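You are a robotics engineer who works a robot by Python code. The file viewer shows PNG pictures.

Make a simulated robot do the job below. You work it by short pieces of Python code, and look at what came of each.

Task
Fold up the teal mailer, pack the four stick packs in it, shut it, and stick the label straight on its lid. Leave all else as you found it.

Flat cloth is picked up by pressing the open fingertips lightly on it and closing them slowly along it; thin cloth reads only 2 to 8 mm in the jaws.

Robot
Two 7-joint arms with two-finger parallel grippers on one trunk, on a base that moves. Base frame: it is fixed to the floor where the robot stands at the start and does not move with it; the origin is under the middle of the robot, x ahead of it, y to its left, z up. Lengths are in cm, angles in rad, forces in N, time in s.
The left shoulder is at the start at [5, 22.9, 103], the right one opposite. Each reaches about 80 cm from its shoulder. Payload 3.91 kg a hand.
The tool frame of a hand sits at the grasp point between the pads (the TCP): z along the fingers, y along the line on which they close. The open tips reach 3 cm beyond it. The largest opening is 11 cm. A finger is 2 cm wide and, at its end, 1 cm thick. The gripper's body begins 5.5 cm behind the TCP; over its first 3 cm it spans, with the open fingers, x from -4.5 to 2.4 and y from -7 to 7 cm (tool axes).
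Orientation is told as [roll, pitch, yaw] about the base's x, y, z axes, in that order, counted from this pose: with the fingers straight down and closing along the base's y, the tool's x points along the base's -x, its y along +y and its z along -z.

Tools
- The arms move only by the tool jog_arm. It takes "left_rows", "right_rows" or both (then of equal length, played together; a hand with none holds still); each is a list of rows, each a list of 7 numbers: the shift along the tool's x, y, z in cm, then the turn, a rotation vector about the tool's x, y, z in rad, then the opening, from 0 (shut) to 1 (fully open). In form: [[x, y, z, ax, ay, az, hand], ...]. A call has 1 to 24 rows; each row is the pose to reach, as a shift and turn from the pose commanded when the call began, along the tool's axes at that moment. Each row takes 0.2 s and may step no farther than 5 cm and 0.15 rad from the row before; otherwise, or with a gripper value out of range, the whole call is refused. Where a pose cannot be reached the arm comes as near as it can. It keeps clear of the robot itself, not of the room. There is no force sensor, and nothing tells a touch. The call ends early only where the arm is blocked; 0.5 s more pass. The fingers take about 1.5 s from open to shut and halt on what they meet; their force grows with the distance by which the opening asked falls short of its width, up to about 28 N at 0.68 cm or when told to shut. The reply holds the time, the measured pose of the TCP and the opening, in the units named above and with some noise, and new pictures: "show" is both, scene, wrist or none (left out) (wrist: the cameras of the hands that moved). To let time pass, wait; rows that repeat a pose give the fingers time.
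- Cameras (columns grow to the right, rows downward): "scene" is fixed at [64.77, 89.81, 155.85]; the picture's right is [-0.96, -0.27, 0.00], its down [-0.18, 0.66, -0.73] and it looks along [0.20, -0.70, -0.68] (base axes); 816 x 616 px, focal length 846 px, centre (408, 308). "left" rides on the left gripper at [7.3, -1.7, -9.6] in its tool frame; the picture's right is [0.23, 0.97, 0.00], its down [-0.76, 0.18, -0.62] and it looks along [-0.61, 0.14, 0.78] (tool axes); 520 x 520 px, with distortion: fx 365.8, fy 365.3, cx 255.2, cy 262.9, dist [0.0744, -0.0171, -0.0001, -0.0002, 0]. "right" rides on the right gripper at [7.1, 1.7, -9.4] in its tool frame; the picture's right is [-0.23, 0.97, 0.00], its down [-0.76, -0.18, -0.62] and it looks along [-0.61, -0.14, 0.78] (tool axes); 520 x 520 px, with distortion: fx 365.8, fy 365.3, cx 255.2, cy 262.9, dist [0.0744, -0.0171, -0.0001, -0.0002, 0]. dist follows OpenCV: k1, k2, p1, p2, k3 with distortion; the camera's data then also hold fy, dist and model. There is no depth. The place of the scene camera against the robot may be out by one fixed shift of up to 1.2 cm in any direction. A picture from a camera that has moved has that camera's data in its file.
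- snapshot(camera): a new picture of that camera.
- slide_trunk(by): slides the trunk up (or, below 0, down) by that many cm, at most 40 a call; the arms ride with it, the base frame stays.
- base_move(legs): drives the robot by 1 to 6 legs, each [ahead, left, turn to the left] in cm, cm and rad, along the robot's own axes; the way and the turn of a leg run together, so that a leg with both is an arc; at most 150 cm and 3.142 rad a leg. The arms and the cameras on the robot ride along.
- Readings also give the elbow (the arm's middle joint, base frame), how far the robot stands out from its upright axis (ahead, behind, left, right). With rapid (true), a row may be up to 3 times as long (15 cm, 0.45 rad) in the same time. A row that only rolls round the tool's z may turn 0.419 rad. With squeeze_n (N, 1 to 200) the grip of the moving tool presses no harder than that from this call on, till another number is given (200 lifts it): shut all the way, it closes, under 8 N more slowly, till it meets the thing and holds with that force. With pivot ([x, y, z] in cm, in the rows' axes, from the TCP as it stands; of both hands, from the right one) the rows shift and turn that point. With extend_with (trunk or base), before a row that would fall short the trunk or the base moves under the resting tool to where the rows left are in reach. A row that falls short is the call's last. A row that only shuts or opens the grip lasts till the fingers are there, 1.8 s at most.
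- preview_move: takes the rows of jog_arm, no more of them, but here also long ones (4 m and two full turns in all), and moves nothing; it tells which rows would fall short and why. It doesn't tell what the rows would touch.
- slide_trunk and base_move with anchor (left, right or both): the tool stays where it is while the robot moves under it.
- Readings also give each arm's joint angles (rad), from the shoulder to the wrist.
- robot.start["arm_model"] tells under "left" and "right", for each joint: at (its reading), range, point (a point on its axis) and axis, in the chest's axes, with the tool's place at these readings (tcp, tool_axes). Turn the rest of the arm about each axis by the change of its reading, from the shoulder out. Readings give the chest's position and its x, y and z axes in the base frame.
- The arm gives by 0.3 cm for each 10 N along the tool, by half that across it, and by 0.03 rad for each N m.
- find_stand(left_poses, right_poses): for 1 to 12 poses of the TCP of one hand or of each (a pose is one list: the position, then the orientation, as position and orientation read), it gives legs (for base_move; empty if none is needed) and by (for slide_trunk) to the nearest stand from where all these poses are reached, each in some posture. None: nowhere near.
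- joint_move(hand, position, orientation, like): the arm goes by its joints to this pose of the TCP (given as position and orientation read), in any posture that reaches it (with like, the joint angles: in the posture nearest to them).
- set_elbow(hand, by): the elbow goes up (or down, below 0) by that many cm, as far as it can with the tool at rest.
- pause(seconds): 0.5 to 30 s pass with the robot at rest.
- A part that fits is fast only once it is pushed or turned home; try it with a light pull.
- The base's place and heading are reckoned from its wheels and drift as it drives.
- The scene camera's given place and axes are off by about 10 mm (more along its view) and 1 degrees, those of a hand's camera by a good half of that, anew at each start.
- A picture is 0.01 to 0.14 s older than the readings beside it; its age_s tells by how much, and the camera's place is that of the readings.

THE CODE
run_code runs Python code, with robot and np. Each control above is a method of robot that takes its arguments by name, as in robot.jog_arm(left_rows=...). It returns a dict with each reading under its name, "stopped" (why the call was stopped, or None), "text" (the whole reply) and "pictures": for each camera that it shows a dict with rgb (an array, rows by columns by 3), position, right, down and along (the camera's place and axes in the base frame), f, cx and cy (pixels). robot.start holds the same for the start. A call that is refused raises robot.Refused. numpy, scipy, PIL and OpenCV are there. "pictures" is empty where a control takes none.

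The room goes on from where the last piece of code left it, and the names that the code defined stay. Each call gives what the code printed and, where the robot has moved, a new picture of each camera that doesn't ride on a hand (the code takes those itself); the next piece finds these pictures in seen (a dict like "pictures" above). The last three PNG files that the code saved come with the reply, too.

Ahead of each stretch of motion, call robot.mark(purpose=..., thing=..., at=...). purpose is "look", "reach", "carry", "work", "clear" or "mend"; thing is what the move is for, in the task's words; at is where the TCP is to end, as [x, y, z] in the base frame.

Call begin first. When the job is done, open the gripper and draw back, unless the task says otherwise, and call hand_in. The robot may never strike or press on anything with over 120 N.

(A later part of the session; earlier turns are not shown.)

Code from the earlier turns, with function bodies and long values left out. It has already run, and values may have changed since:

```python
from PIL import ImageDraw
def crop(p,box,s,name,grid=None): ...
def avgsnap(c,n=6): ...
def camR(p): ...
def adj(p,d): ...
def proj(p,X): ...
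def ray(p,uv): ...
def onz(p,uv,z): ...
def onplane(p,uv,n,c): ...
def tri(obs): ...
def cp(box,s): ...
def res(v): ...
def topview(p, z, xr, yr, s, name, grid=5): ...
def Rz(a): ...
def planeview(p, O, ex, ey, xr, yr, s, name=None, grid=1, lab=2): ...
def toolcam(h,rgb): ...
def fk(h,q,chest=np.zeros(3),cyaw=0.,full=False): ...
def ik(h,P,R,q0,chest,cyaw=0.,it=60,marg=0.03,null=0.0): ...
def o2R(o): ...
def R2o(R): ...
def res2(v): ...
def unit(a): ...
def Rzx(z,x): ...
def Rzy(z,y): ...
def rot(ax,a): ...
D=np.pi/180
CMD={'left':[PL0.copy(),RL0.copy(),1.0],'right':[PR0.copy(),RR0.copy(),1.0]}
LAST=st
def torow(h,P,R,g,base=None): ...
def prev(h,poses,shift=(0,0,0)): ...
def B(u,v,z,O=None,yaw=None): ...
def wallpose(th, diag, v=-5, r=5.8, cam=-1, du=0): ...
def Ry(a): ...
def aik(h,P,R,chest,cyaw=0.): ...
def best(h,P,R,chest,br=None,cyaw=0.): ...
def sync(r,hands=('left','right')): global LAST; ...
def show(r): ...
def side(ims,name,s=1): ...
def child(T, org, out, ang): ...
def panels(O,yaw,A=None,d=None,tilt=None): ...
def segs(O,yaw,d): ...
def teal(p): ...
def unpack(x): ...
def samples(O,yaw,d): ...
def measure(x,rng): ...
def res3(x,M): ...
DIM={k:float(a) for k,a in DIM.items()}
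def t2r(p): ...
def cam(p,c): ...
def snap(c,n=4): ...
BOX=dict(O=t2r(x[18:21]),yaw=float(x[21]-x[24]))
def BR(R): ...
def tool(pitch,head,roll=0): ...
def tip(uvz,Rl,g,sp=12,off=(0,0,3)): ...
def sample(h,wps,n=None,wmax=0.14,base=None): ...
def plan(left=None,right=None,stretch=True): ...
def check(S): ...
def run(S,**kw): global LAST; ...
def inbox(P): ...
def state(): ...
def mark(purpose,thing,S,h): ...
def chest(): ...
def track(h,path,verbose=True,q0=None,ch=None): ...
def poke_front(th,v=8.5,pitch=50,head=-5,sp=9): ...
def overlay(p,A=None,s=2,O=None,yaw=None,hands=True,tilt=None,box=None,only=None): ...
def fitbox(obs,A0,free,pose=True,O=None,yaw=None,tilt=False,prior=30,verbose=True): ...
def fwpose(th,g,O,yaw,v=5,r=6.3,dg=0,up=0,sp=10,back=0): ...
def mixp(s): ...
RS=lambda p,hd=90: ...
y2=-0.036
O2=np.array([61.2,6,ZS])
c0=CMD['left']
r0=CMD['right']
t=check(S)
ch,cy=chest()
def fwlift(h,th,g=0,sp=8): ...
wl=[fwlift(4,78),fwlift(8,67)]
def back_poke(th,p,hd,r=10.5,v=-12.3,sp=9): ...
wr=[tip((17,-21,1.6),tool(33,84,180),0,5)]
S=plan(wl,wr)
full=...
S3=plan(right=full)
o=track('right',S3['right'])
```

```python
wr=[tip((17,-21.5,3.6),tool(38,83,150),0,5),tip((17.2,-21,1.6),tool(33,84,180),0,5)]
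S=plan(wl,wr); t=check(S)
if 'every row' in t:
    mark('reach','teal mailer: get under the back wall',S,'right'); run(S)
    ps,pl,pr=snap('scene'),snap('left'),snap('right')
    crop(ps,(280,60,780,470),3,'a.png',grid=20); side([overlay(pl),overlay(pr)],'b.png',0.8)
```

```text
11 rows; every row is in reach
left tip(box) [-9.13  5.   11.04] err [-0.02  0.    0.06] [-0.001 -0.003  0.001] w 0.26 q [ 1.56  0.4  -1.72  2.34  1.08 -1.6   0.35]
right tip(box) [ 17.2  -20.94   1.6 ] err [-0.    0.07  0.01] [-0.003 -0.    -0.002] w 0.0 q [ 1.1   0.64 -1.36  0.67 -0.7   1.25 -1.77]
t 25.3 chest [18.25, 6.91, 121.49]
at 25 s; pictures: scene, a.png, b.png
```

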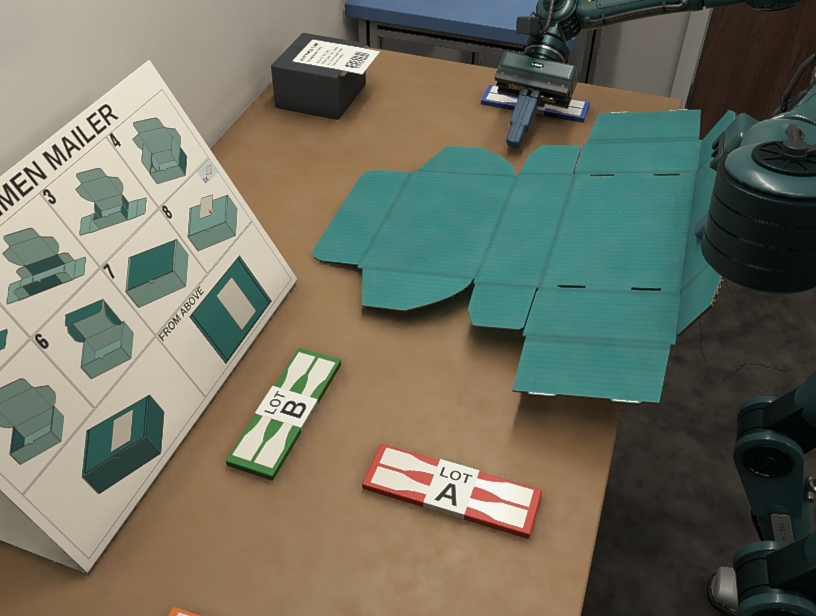

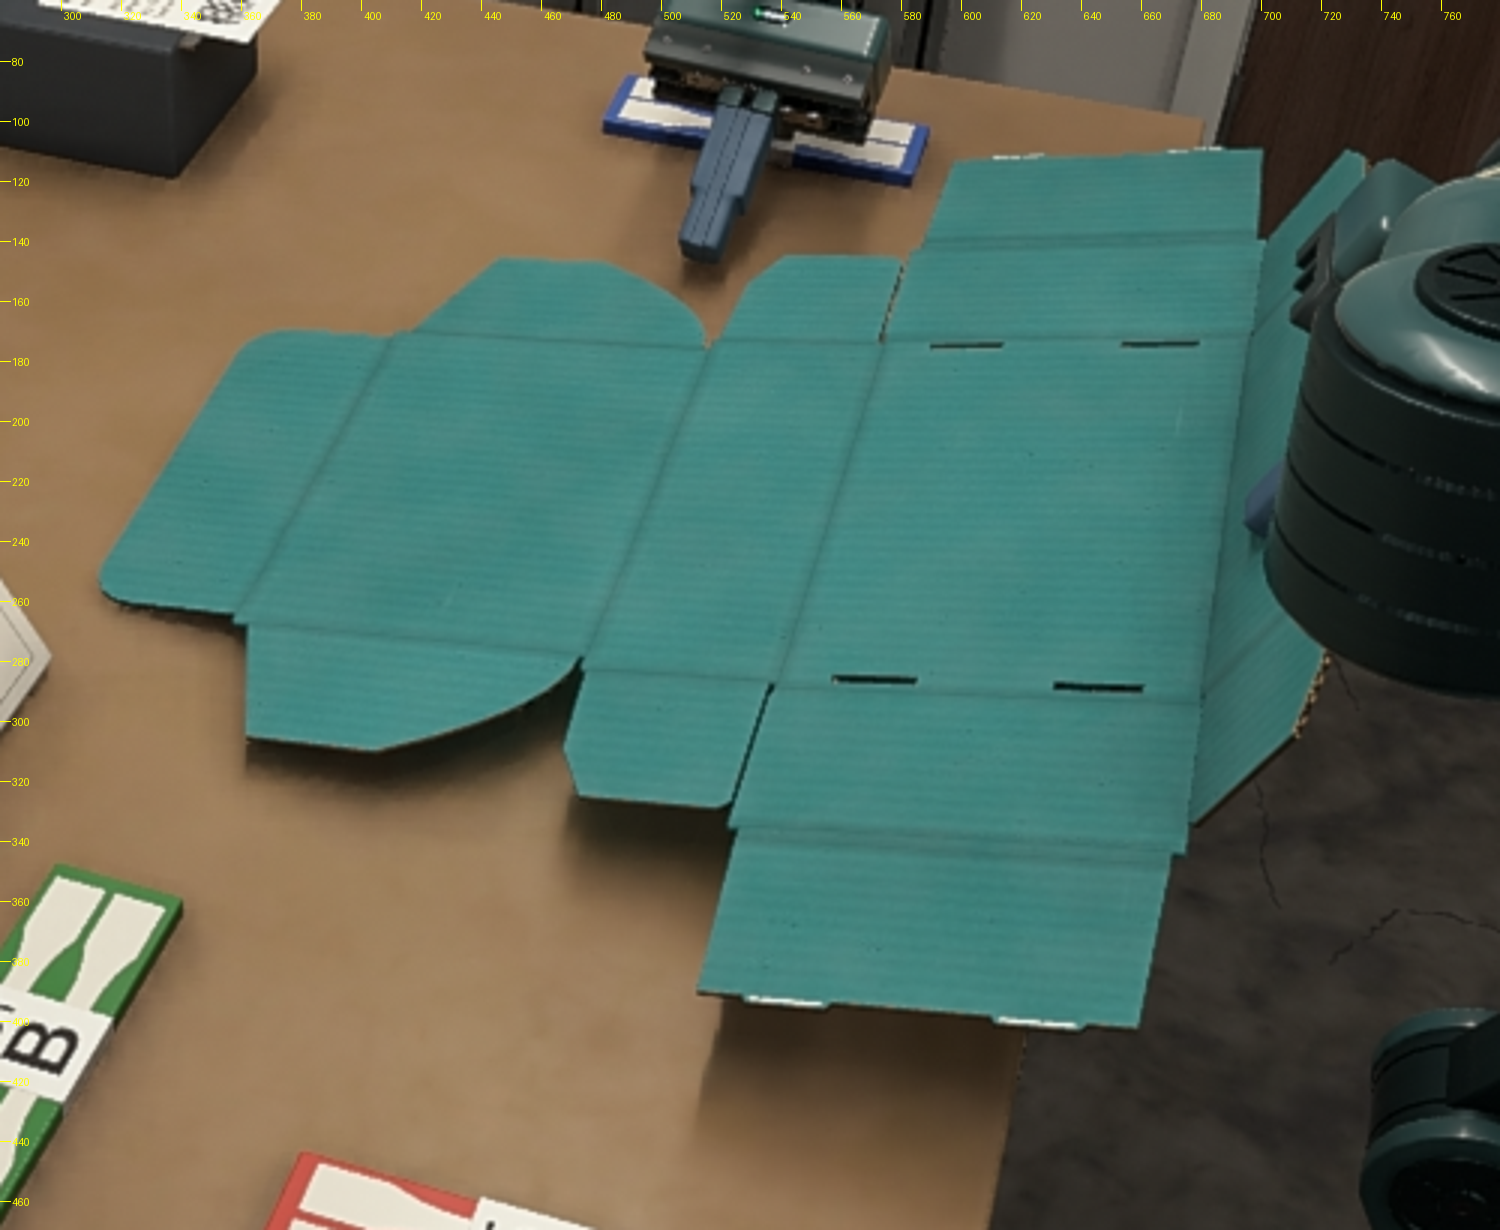

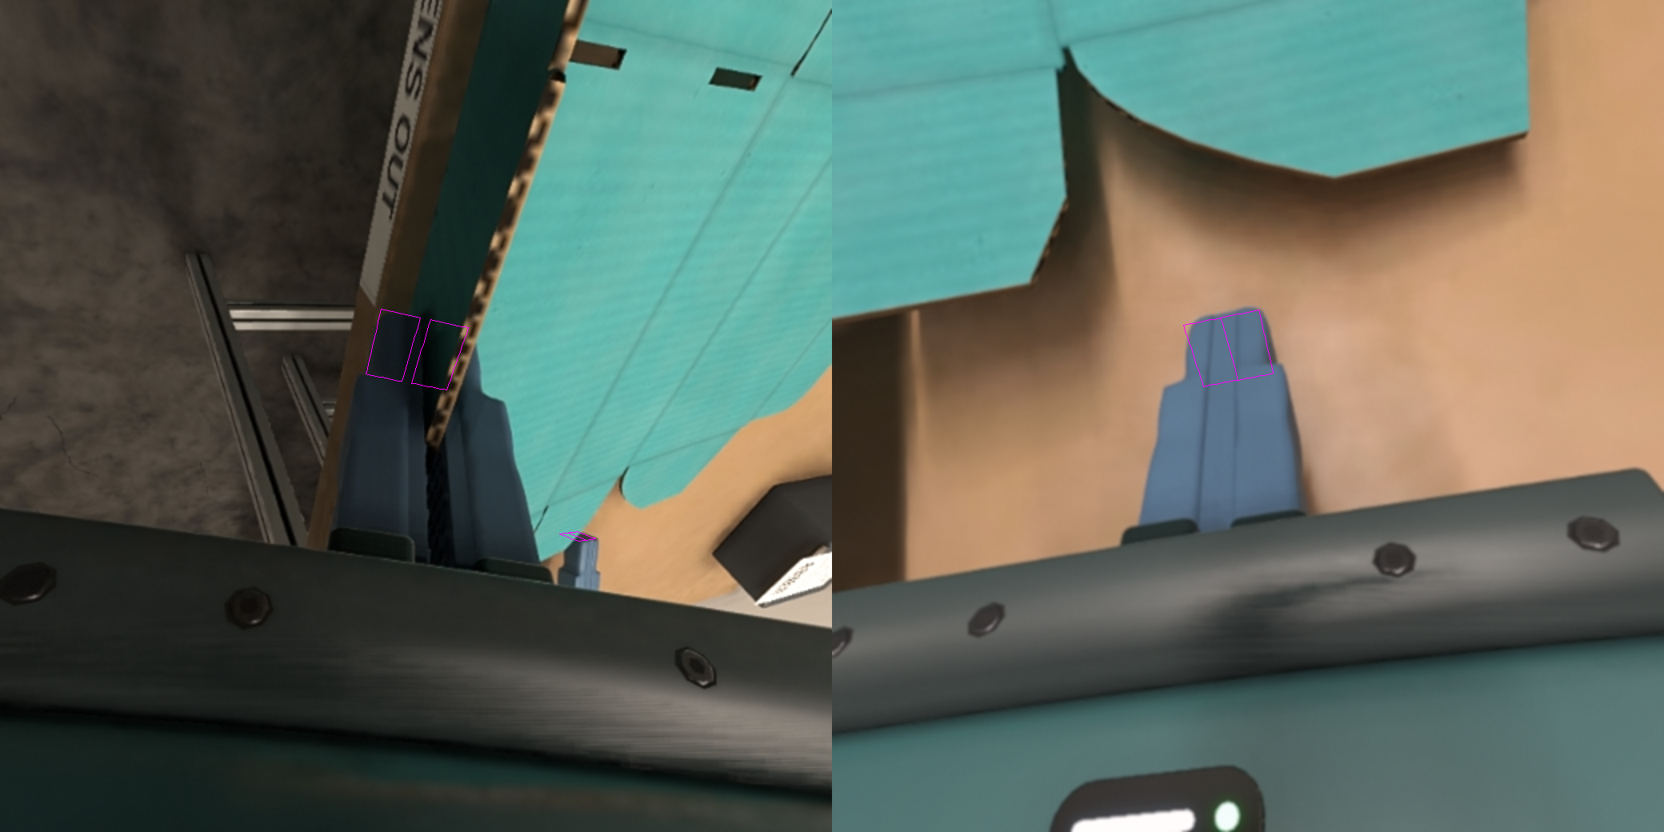

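```python
c=cp((280,60),3); cR=lambda X,Y:np.array([(X-832)/1.6-0.5,Y/1.6-0.5])
ob=[(ps,'iL',1,c(698,990)),(ps,'iL',2,c(1139,1026)),(ps,'dL',5,c(246,735)),(ps,'dL',4,c(376,749)),(ps,'dR',5,c(502,258)),(ps,'iR',1,c(1262,149)),(ps,'iR',2,c(956,161)),
    (ps,'eBL',2,c(580,795)),(ps,'eBR',2,c(786,256)),(ps,'fl',(4.1,11.45),c(874,680)),(ps,'fl',(-4.1,11.45),c(1098,688)),(ps,'fl',(4.1,-11.45),c(966,346)),(ps,'fl',(-4.1,-11.45),c(1160,344)),
    (ps,'Tk',[3,4],c(180,450)),(pr,'dR',5,cR(1528,132)),(pr,'dR',4,cR(1335,176)),(pr,'eBR',2,cR(1031,281)),(pr,'eBR',3,cR(1065,199))]
o,y,A,tl=fitbox(ob,dict(F=80),['Bk','Ld','Tk','oL','oR'],O=O2+[0,0,6],tilt=True)
W,T,_=panels(o,y,A,tilt=tl); print(np.array([inbox(a) for a in W['dR']]).round(2)); print(np.array([inbox(a) for a in W['eBR']]).round(2)); print(inbox(W['Tk'][3]),inbox(W['fl'][0]))
```

```text
O [60.86  6.52 93.25] yaw -0.036 {'Bk': -0.4, 'Ld': 5.5, 'Tk': 0.0, 'oL': -0.7, 'oR': 1.1} tilt [ 0.7 13.5] res [0.4 0.3 0.5 2.3 2.9 2.6 1.8 0.6 3.7 1.4 2.1 1.8 2.5 0.  0.8 4.6 0.8 1.6]
[[ 14.87 -10.37   3.19]
 [ 15.52 -12.47   3.07]
 [ 16.95 -14.47   2.84]
 [ 18.83 -15.96   2.55]
 [ 21.35 -17.22   2.16]
 [ 26.42 -17.22   1.42]
 [ 28.86 -10.36   1.14]]
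[[  7.41 -11.23   5.  ]
 [  7.41 -18.48   4.92]
 [ 12.84 -18.47   3.58]
 [ 14.06 -16.02   3.3 ]
 [ 14.42 -11.22   3.27]]
[36.499 -7.953  0.056] [ -7.852 -11.58    8.661]
at 25 s; pictures: none, as the robot has not moved
```

```python
S=plan(right=[tip((17.4,-17,0.95),tool(33,84,180),0,10),tip((17.9,-12.2,0.85),tool(33,84,180),0,7)])
c0=CMD['left']
SL=sample('left',[(c0[0],c0[1],0,10,1.2),fwlift(4,80),fwlift(0.1,90)])
S['right']+=[S['right'][-1]]*(len(SL)-len(S['right'])); S['left']=SL
t=check(S); assert 'every row' in t
mark('reach','teal mailer: get under the back wall',S,'right'); run(S)
psA=snap('scene'); prA=snap('right')
Rh=Rzx([np.cos(85*D),0,-np.sin(85*D)],[0,1,0])
def holdL(z,u=-1.5,v=5,g=7/11,sp=5): return tip((u,v,z),Rh,g,sp,off=(0,g*5.5+0.5,3))
c0=CMD['left']
S=dict(left=[(c0[0],c0[1],0.27)]+sample('left',[holdL(1.2,sp=3),holdL(-0.75,sp=4)],base=(c0[0],c0[1],0.27)))
t=check(S); assert 'every row' in t
mark('work','teal mailer: hold the floor down',S,'left'); run(S)
ps,pl,pr=snap('scene'),snap('left'),snap('right')
overlay(ps,dict(F=90,Bk=17),s=3,box=(280,60,780,470)).save('a.png'); side([overlay(pl,dict(F=90,Bk=17)),overlay(pr,dict(F=90,Bk=17))],'b.png',0.8)
```

```text
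11 rows; every row is in reach
left tip(box) [-7.73  5.2   3.43] err [0.1  0.22 0.03] [-0.008 -0.003  0.015] w 0.27 q [ 1.4   0.44 -1.72  1.98  1.34 -1.42 -0.02]
right tip(box) [ 18.05 -11.98   1.12] err [0.15 0.22 0.28] [-0.003 -0.    -0.   ] w 0.0 q [ 1.1   0.53 -1.38  0.76 -0.74  1.08 -1.66]
t 28.1 chest [18.24, 6.92, 121.49]
9 rows; every row is in reach
left tip(box) [-5.21  5.01 -0.3 ] err [0.22 0.01 0.79] [-0.001 -0.017 -0.004] w 6.99 q [ 1.35  0.41 -1.78  1.91  1.17 -1.36 -0.04]
right tip(box) [ 18.1  -11.95   1.  ] err [0.2  0.25 0.16] [-0.004 -0.003 -0.002] w 0.0 q [ 1.1   0.52 -1.38  0.75 -0.74  1.09 -1.66]
t 30.6 chest [18.08, 6.93, 121.47]
at 31 s; pictures: scene, a.png, b.png
```

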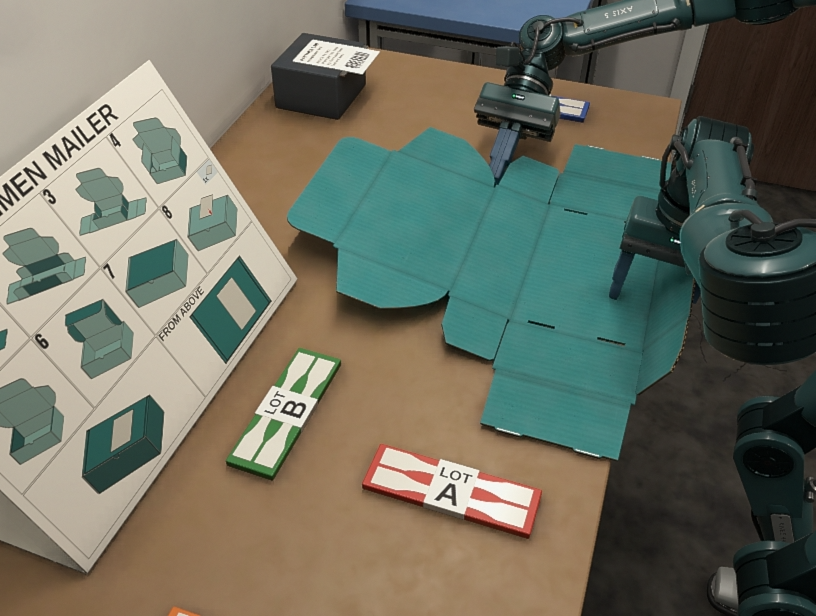

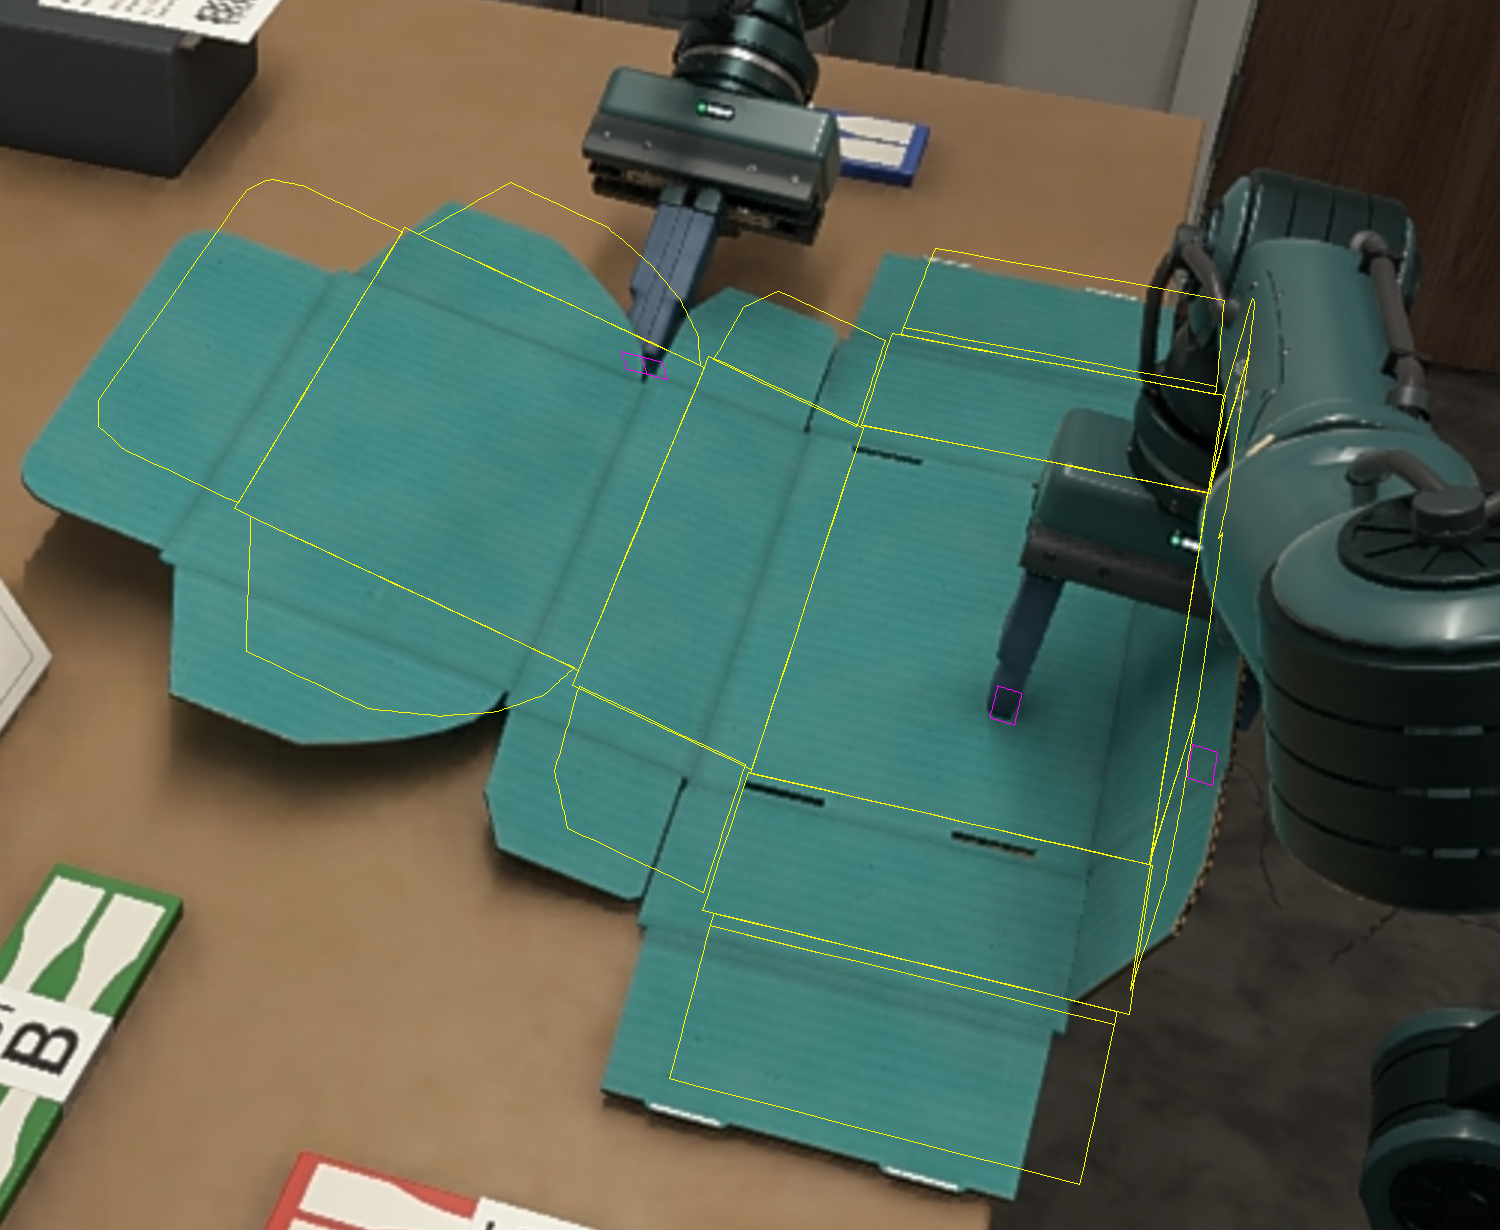

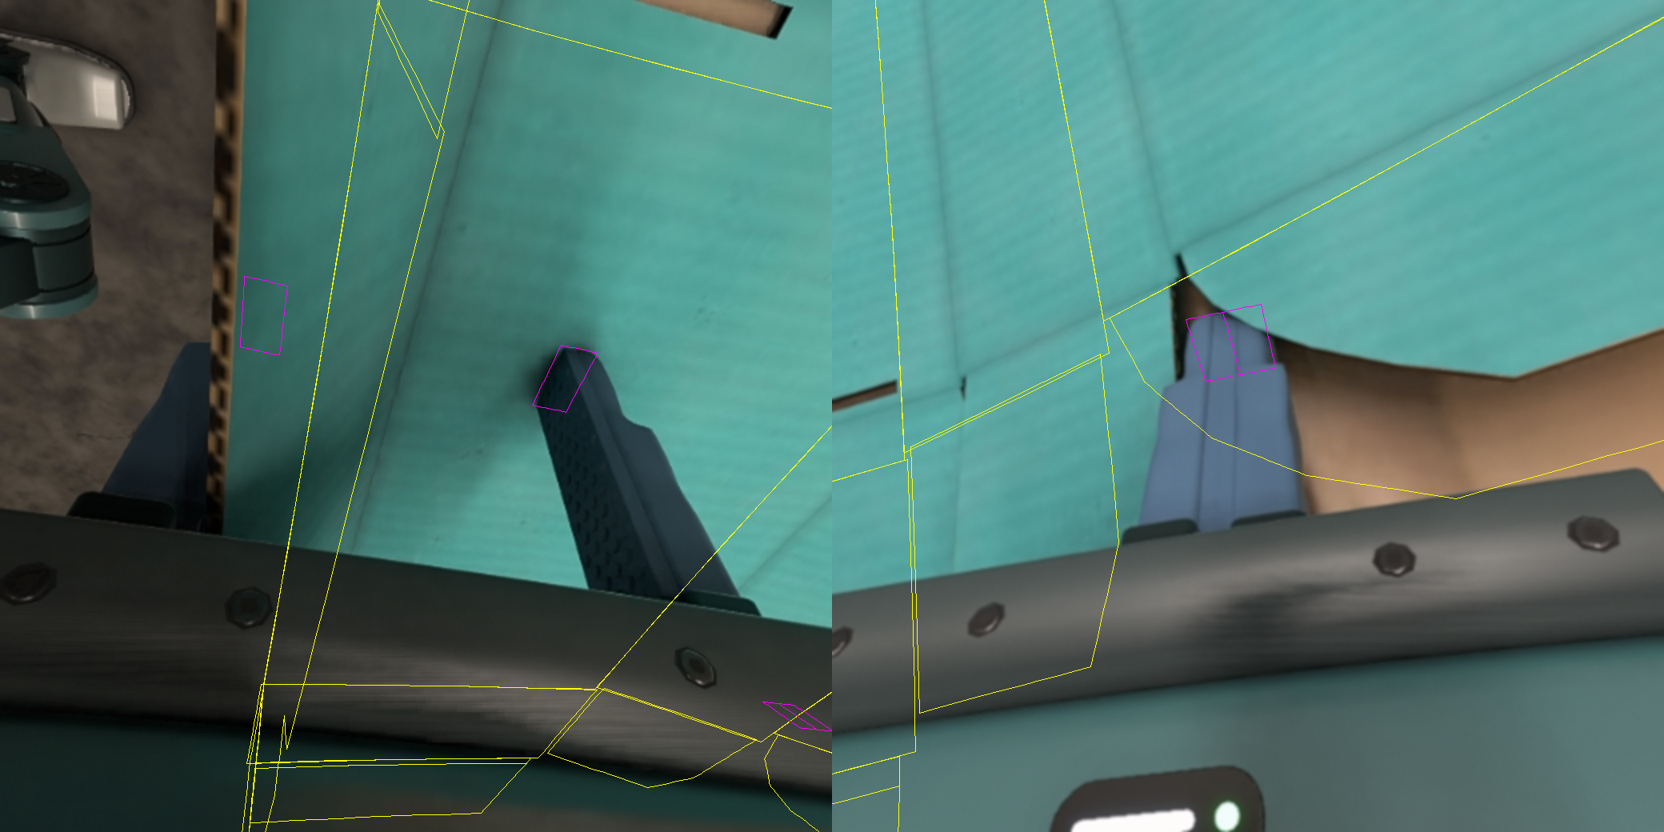

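```python
c=cp((280,60),3); cL=lambda X,Y:np.array([X/1.6-0.5,Y/1.6-0.5])
ob=[(ps,'iL',1,c(601,1090)),(ps,'iL',2,c(1015,1197)),(ps,'dL',5,c(169,691)),(ps,'dL',4,c(303,743)),(ps,'dR',5,c(451,202)),(ps,'iR',2,c(883,254)),
    (ps,'eBL',2,c(495,845)),(ps,'eBR',2,c(731,288)),(ps,'fl',(4.1,11.45),c(785,795)),(ps,'fl',(-4.1,11.45),c(993,844)),(ps,'fl',(4.1,-11.45),c(887,456)),
    (ps,'Tk',[3,4],c(100,344)),(ps,'eFL',2,c(1172,932)),(ps,'F',[1,5],c(1237,690)),(pl,'F',[1,5],cL(240,100)),(pl,'F',[1,5],cL(226,500)),(pl,'F',[0,6],cL(500,10)),(pl,'F',[0,6],cL(360,520)),
    (pr,'dR',4,cR(1516,376))]
o,y,A,tl=fitbox(ob,dict(F=65,Bk=12),['F','Bk','Ld','Tk','dR','eBR','eFL'],O=O2+[2,0,0])
BOX['O'],BOX['yaw']=o,y; ANG=dict(A); state()
side([overlay(pl,ANG),overlay(pr,ANG)],'b.png',0.8)
side([overlay(psA,None,s=3,box=(400,60,780,470)),overlay(prA,None,hands=False)],'a.png',0.7)
P=np.array(LAST['left_position']);R=o2R(LAST['left_orientation'])
print('outer pad',[inbox(P+R@np.array([0,-3.5,z])).round(2) for z in (3,-3,-5.5)],'inner tip',inbox(P+R@np.array([0,4,3])))
W,T,_=panels(o,y,A); print('wall top',inbox(W['F'][1]))
```

```text
O [63.36  7.49 86.24] yaw -0.033 {'F': 62.3, 'Bk': 14.0, 'Ld': -2.1, 'Tk': 5.7, 'dR': 8.7, 'eBR': 8.7, 'eFL': 1.3} tilt [ 0. -0.] res [ 2.7  2.7  1.1  2.   1.1  1.5  2.4  0.4  1.1  1.3  1.1  0.   0.5  0.9  0.9  1.5  0.3  0.3 19.6]
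left tip(box) [-7.3   3.47 -0.3 ] err [0.22 0.01 0.79] [-0.001 -0.017 -0.004] w 6.99 q [ 1.35  0.41 -1.78  1.91  1.17 -1.36 -0.04]
right tip(box) [ 15.96 -13.57   1.  ] err [0.2  0.25 0.16] [-0.004 -0.003 -0.002] w 0.0 q [ 1.1   0.52 -1.38  0.75 -0.74  1.09 -1.66]
t 30.6 chest [18.08, 6.93, 121.47]
outer pad [array([-10.78,   3.49,  -0.67]), array([-11.41,   3.49,   5.3 ]), array([-11.67,   3.5 ,   7.79])] inner tip [-3.325  3.438  0.112]
wall top [-11.281  11.85    6.817]
at 31 s; pictures: b.png, a.png
```

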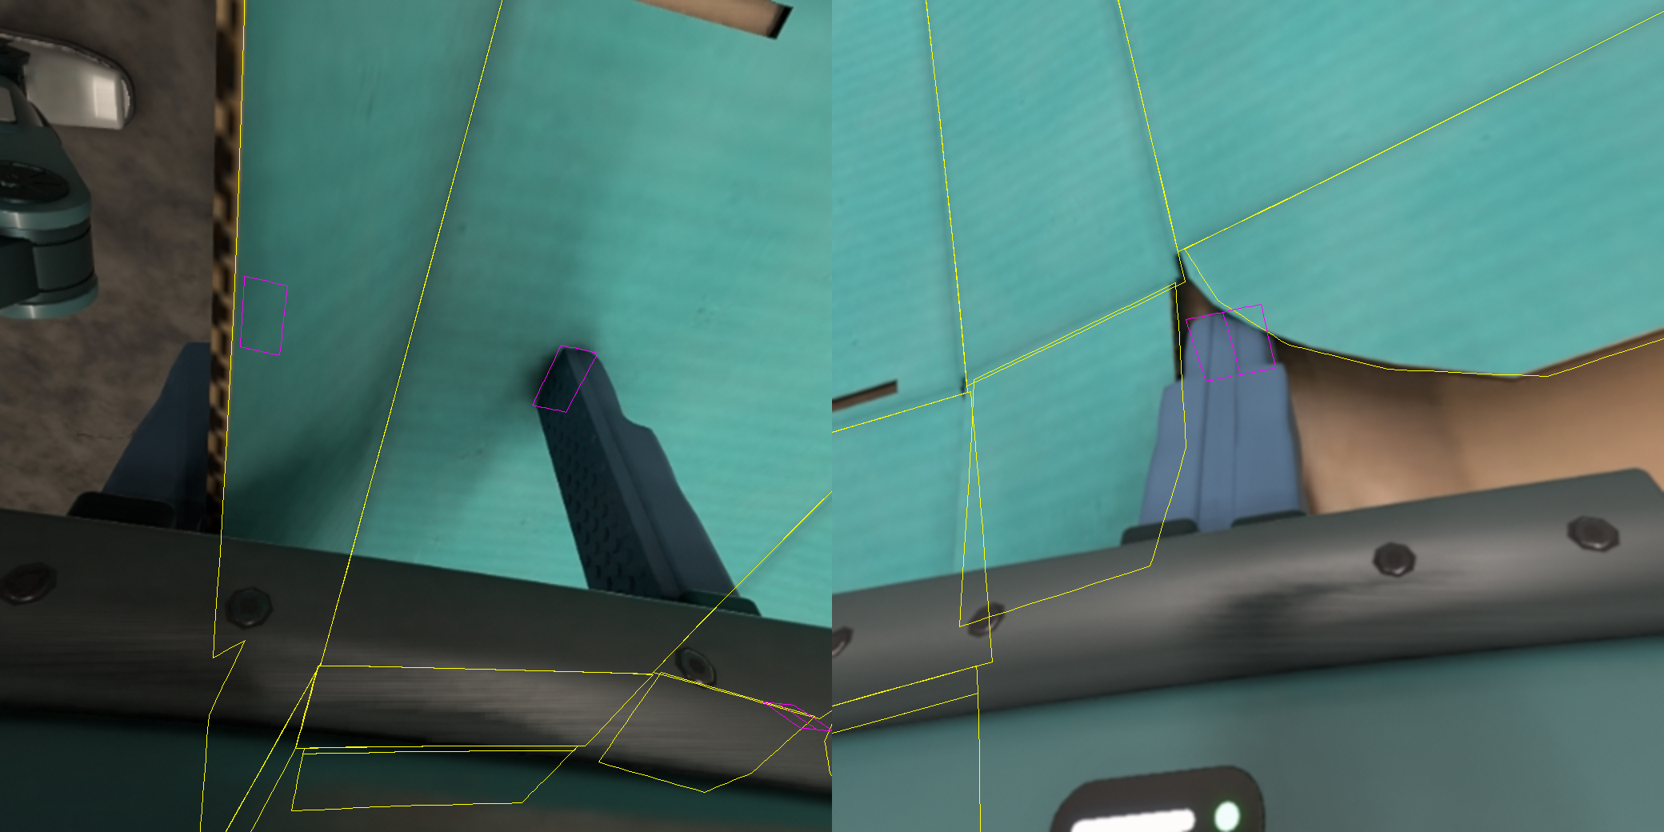

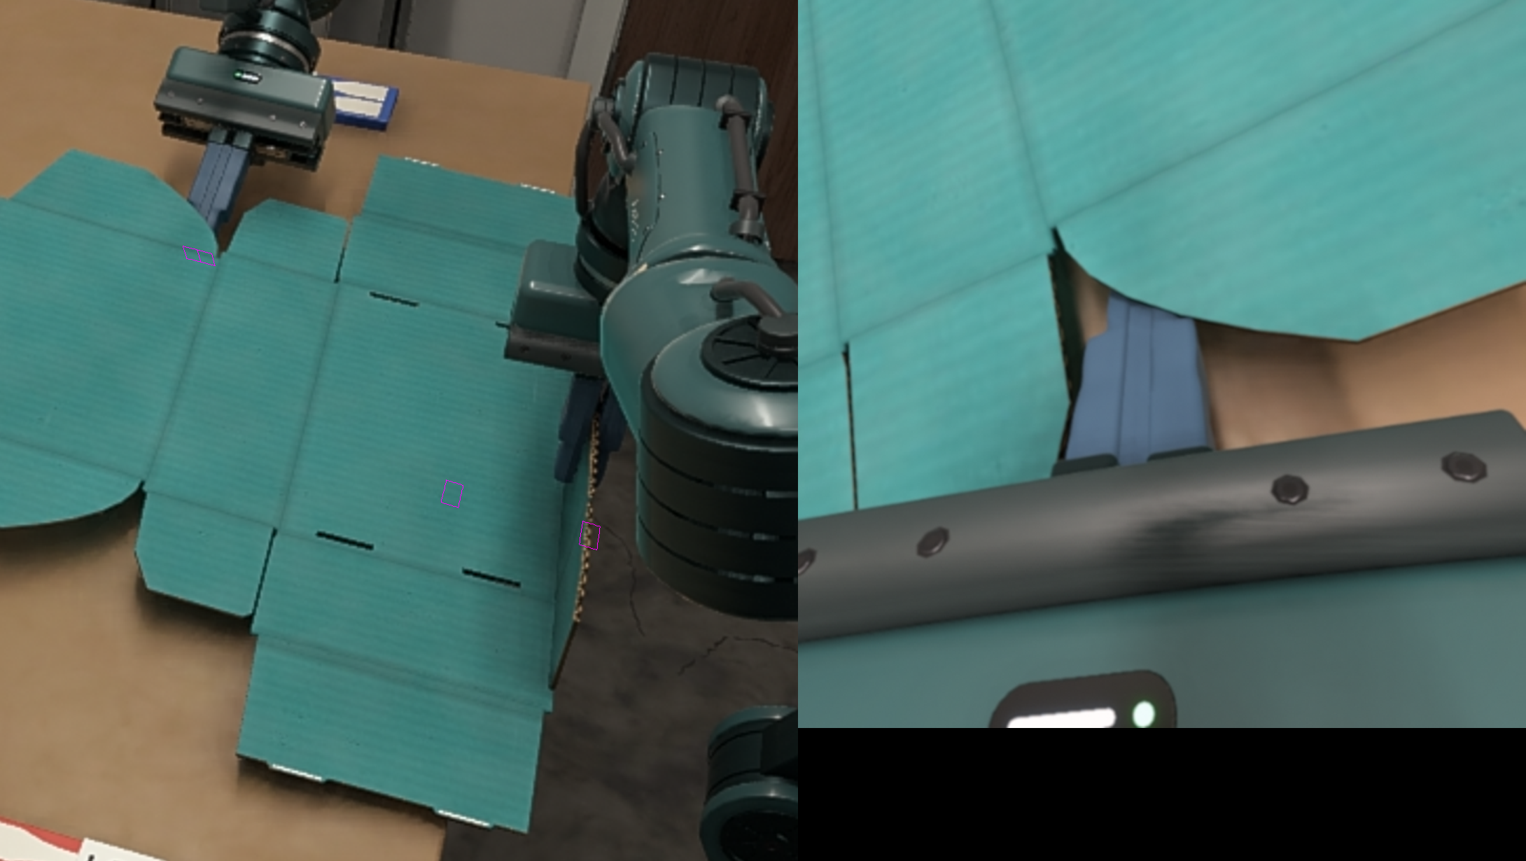

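```python
def back_poke(th,p,hd,v,r=8.6,sp=7):
    t=th*D; w=np.array([np.cos(t),0,np.sin(t)]); n=np.array([-np.sin(t),0,np.cos(t)])
    c=np.array([DIM['a'],v,0])+w*r-n*(0.3+1.0*(abs(np.sin(t))+abs(np.cos(t))))
    return tip(c,tool(p,hd,180),0,sp)
wr=[back_poke(24,22,80,-12.6),back_poke(35,13,78,-11.5),back_poke(48,11,80,-11.1),back_poke(60,10,82,-10.8)]
c0=CMD['left']
S=plan([(c0[0]-[0,0,0.35],c0[1],c0[2],3)],wr,stretch=False); t=check(S); track('right',S['right']); assert 'every row' in t
mark('work','teal mailer: fold the back wall',S,'right'); run(S)
ps,pl,pr=snap('scene'),snap('left'),snap('right')
overlay(ps,dict(F=62,Bk=60),s=3,box=(280,0,780,470)).save('a.png'); side([overlay(pl,dict(F=62,Bk=60)),overlay(pr,dict(F=62,Bk=60))],'b.png',0.8)
```

```text
6 rows; every row is in reach
right min margin 0.71 at row 1/6 [ 1.04  0.52 -1.29  0.75 -0.68  1.08 -1.72] max step 0.11 end [ 0.88  0.58 -1.06  0.94 -0.58  1.09 -1.77] psi 1.2
left tip(box) [-6.96  3.78 -0.35] err [0.5  0.29 1.08] [ 0.005 -0.043  0.016] w 7.1 q [ 1.36  0.41 -1.8   1.92  1.14 -1.35 -0.  ]
right tip(box) [ 13.67 -11.2    6.78] err [ 0.18 -0.4   0.17] [-0.004 -0.004 -0.011] w 0.0 q [ 0.91  0.6  -1.13  0.95 -0.51  1.06 -1.79]
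t 32.3 chest [18.13, 6.88, 121.43]
at 32 s; pictures: scene, a.png, b.png
```

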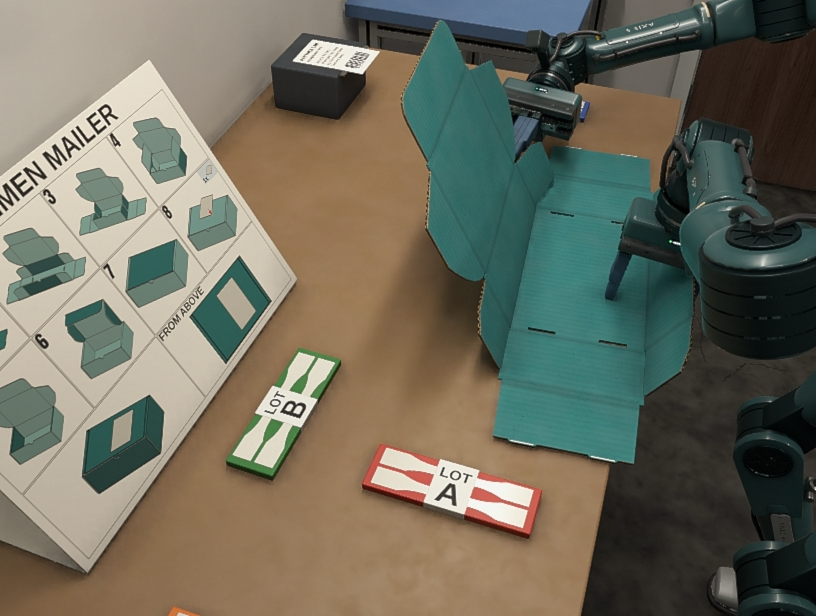

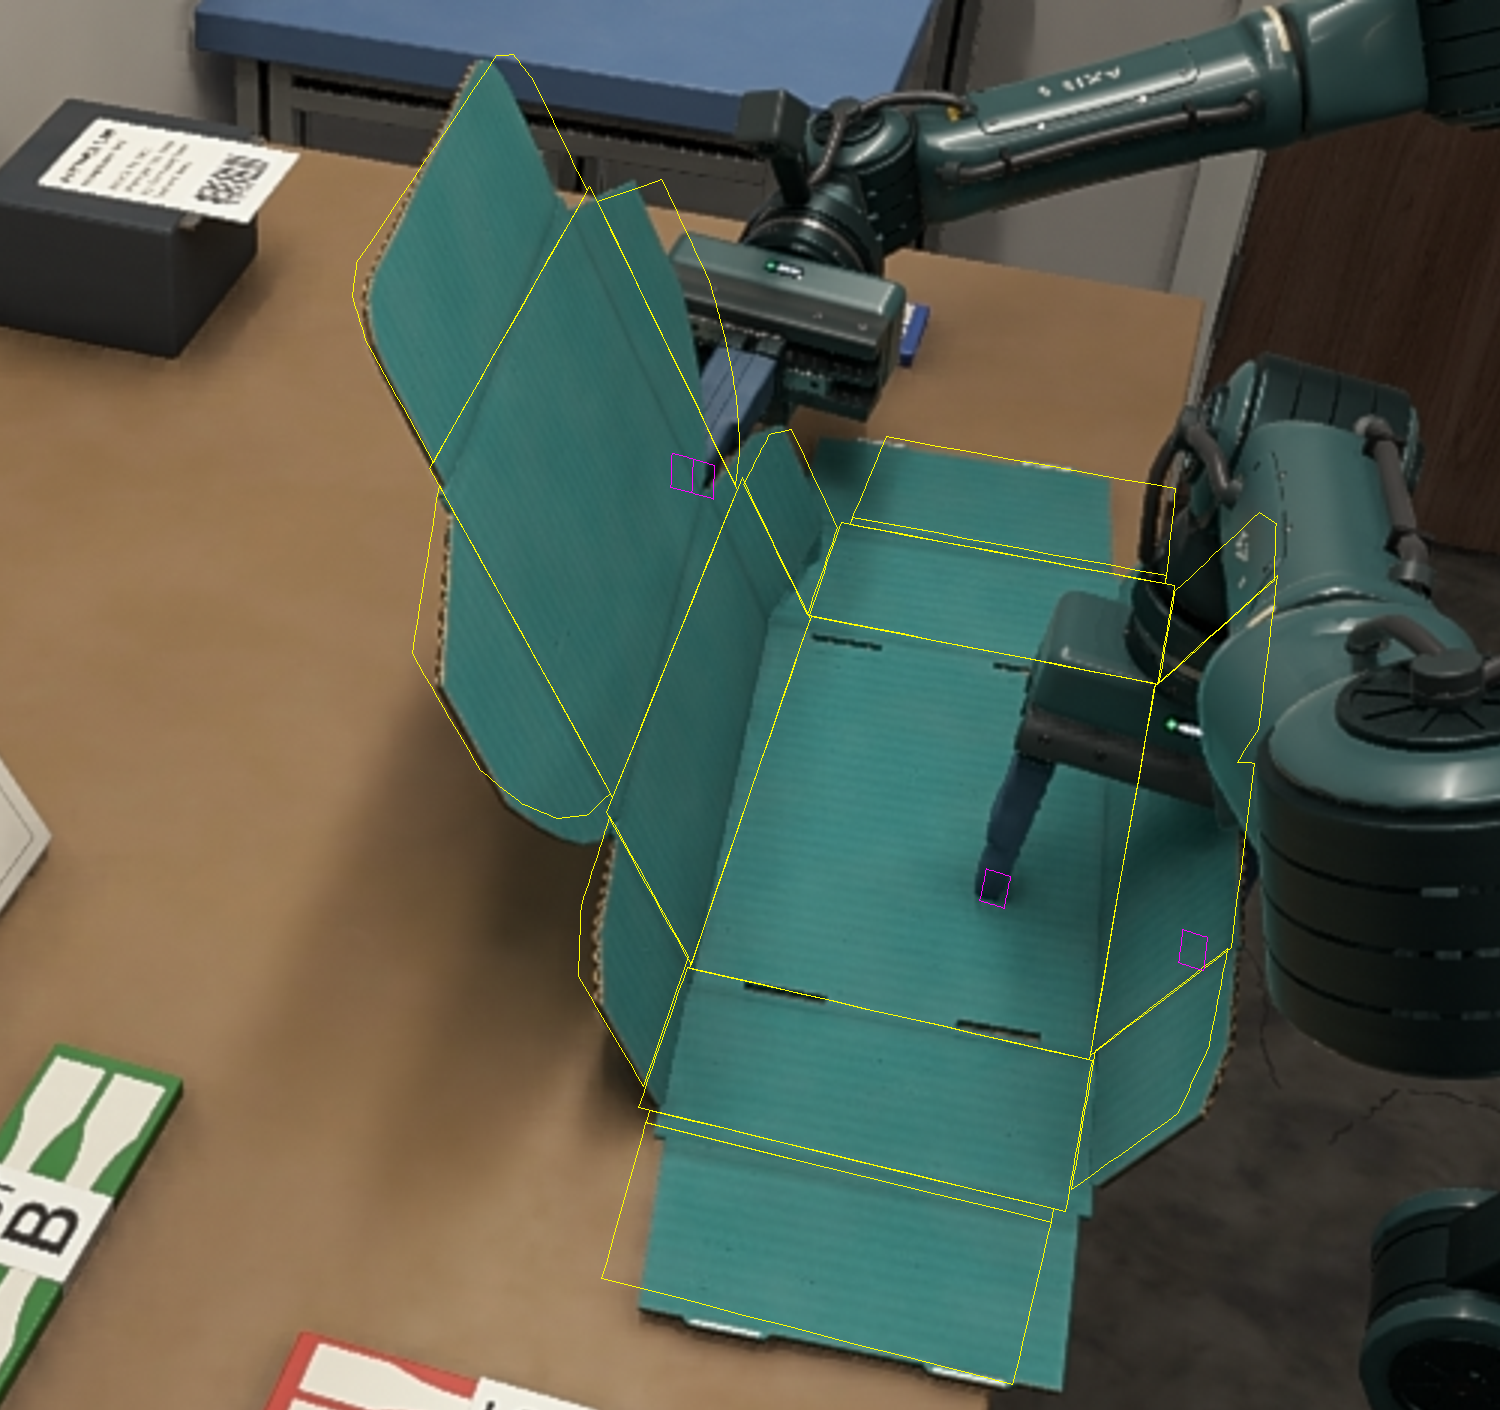

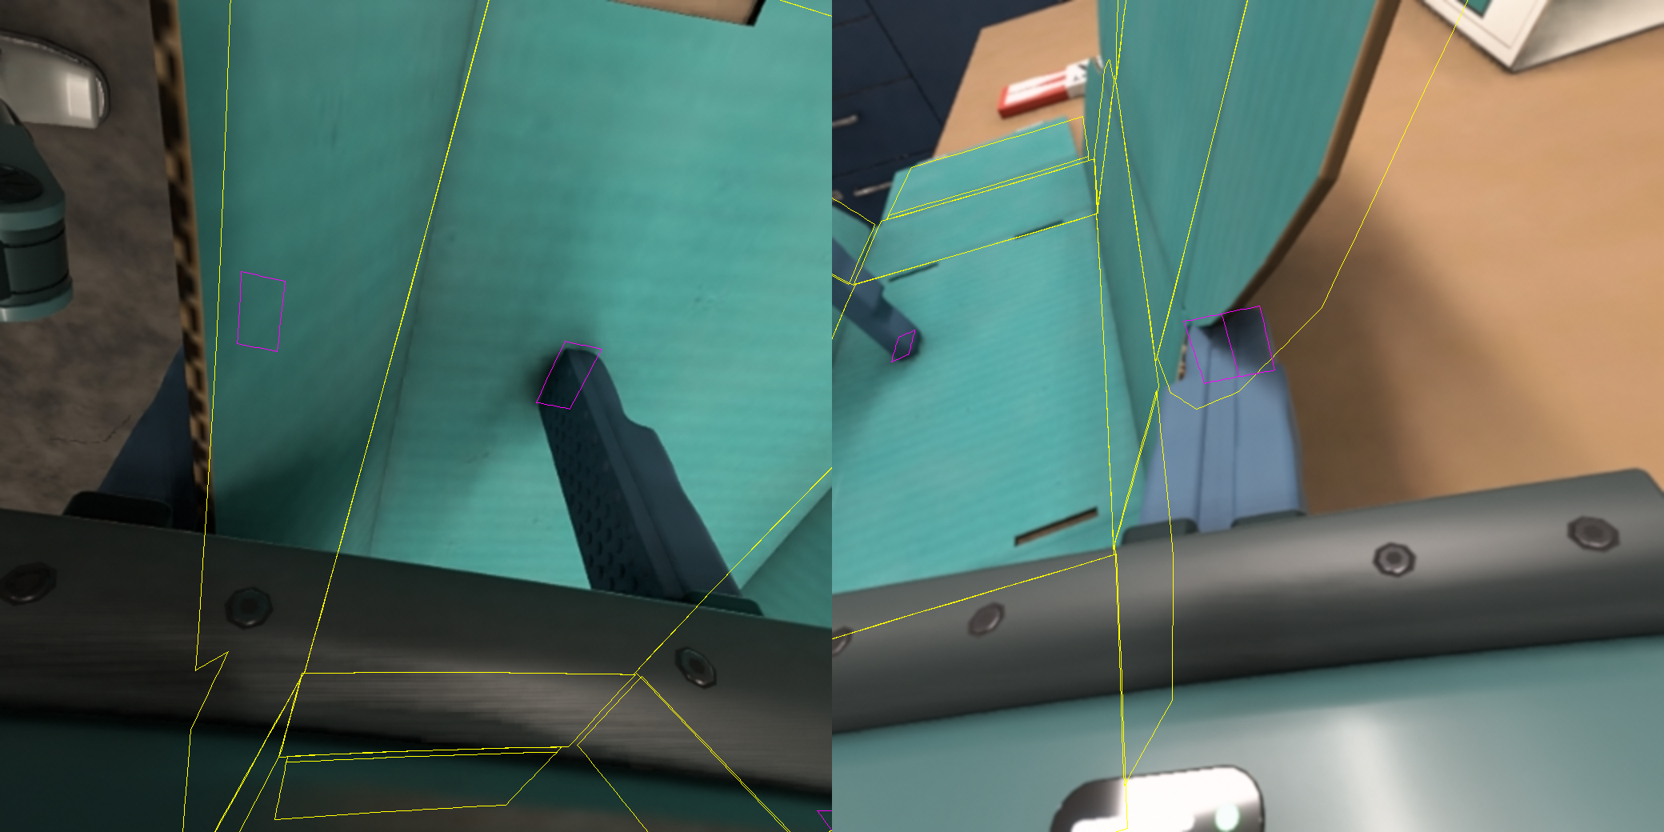

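```python
c=cp((280,0),3)
ob=[(ps,'iL',1,c(638,1307)),(ps,'iL',2,c(1062,1389)),(ps,'iR',2,c(822,438)),(ps,'iR',1,c(1108,481)),
    (ps,'fl',(4.1,11.45),c(785,993)),(ps,'fl',(-4.1,11.45),c(998,1030)),(ps,'fl',(4.1,-11.45),c(847,642)),
    (ps,'dL',5,c(440,683)),(ps,'dR',5,c(637,186)),(ps,'eBL',2,c(602,1003)),(ps,'eBR',2,c(785,428)),(ps,'Tk',[3,4],c(432,160)),(ps,'Ld',1,c(558,205)),(ps,'Ld',2,c(448,490)),
    (ps,'eFL',2,c(1203,1110)),(pl,'F',[1,5],cL(180,50)),(pl,'F',[1,5],cL(205,420)),(pl,'F',[0,6],cL(478,10)),(pl,'F',[0,6],cL(375,520)),
    (pr,'fl',(4.1,-11.45),cR(1056,527)),(pr,'dR',4,cR(1322,180))]
o,y,A,tl=fitbox(ob,dict(F=62,Bk=58),['F','Bk','Ld','Tk','dR','eBR','eFL'],tilt=False)
BOX['O'],BOX['yaw']=o,y; ANG=dict(A); state()
def handboxes(h,P=None,R=None,w=None):
    if P is None: P=np.array(LAST[h+'_position']);R=o2R(LAST[h+'_orientation']);w=LAST[h+'_gripper_width']
    w=w/2; bx=[]
    for s in (-1,1):
        bx+=[('tip',(-1,1),sorted((s*w,s*(w+1))),(0.2,3)),('fin',(-1.1,1.1),sorted((s*w,s*(w+1.55))),(-5.5,0.2))]
    bx+=[('rail',(-2.4,2.4),(-5.6,5.6),(-11,-5.5)),('hous',(-4.5,-2.4),(-3,3),(-11.5,-7)),('flange',(-3.5,3.5),(-3.5,3.5),(-16,-11)),('wrist',(-4.2,4.2),(-4.2,4.2),(-23,-16))]
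    cy_=-1.7 if h=='left' else 1.7
    bx+=[('cam',(6.3,9.6),(cy_-1.7,cy_+1.7),(-12.3,-8.6)),('brk',(3.4,7),(cy_/2-1.3,cy_/2+1.3),(-14,-11))]
    return P,R,bx
def drawhand(im,p,h,s,org=(0,0),col=(255,0,255),pose=None):
    d=ImageDraw.Draw(im); P,R,bx=handboxes(h,*(pose or ()))
    for nm,X,Y,Z in bx:
        C=np.array([[a,b,c_] for a in X for b in Y for c_ in Z])@R.T+P
        if (((C-p['position'])@p['along'])<3).any(): continue
        uv=(proj(p,C)+0.5-org)*s
        for i in range(8):
            for j in (1,2,4):
                if not i&j: d.line([tuple(uv[i]),tuple(uv[i|j])],fill=col)
    return im
im=overlay(ps,ANG,s=6,box=(470,10,640,230),hands=False); drawhand(im,ps,'right',6,(470,10)); im.save('a.png')
crop(pr,(140,140,340,360),6,'b.png')
W,T,_=panels(o,y,A); P,R,_=handboxes('right')
for k in ('eBR','dR','Bk'): print(k,((W[k]-P)@R).round(2))
```

```text
O [64.04  7.92 86.24] yaw 0.043 {'F': 59.8, 'Bk': 71.1, 'Ld': -13.9, 'Tk': 6.3, 'dR': 3.7, 'eBR': 7.6, 'eFL': 1.4} tilt [0. 0.] res [0.7 2.  1.7 3.1 0.3 0.8 1.2 1.1 1.  6.5 0.1 0.  2.2 3.1 0.6 0.2 0.3 0.1 0.2 6.2 0.9]
left tip(box) [-7.35  3.89 -0.35] err [0.5  0.29 1.08] [ 0.005 -0.043  0.016] w 7.1 q [ 1.36  0.41 -1.8   1.92  1.14 -1.35 -0.  ]
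right tip(box) [ 12.07 -12.61   6.78] err [ 0.18 -0.4   0.17] [-0.004 -0.004 -0.011] w 0.0 q [ 0.91  0.6  -1.13  0.95 -0.51  1.06 -1.79]
t 32.3 chest [18.13, 6.88, 121.43]
eBR [[-6.39 -4.39  4.02]
 [-7.36 -3.66 -3.12]
 [-2.1  -1.87 -3.65]
 [-0.58 -1.71 -1.36]
 [ 0.4  -2.08  3.34]]
dR [[ 0.97 -2.08  4.12]
 [ 1.23 -1.37  2.06]
 [ 2.17 -0.25  0.06]
 [ 3.57  1.01 -1.45]
 [ 5.55  2.59 -2.75]
 [ 9.89  5.31 -2.9 ]
 [12.93  5.45  3.72]]
Bk [[-6.69 -4.47  3.96]
 [ 0.64 -1.97  3.22]
 [ 4.75 -7.29 25.94]
 [-2.59 -9.79 26.68]]
at 32 s; pictures: a.png, b.png
```

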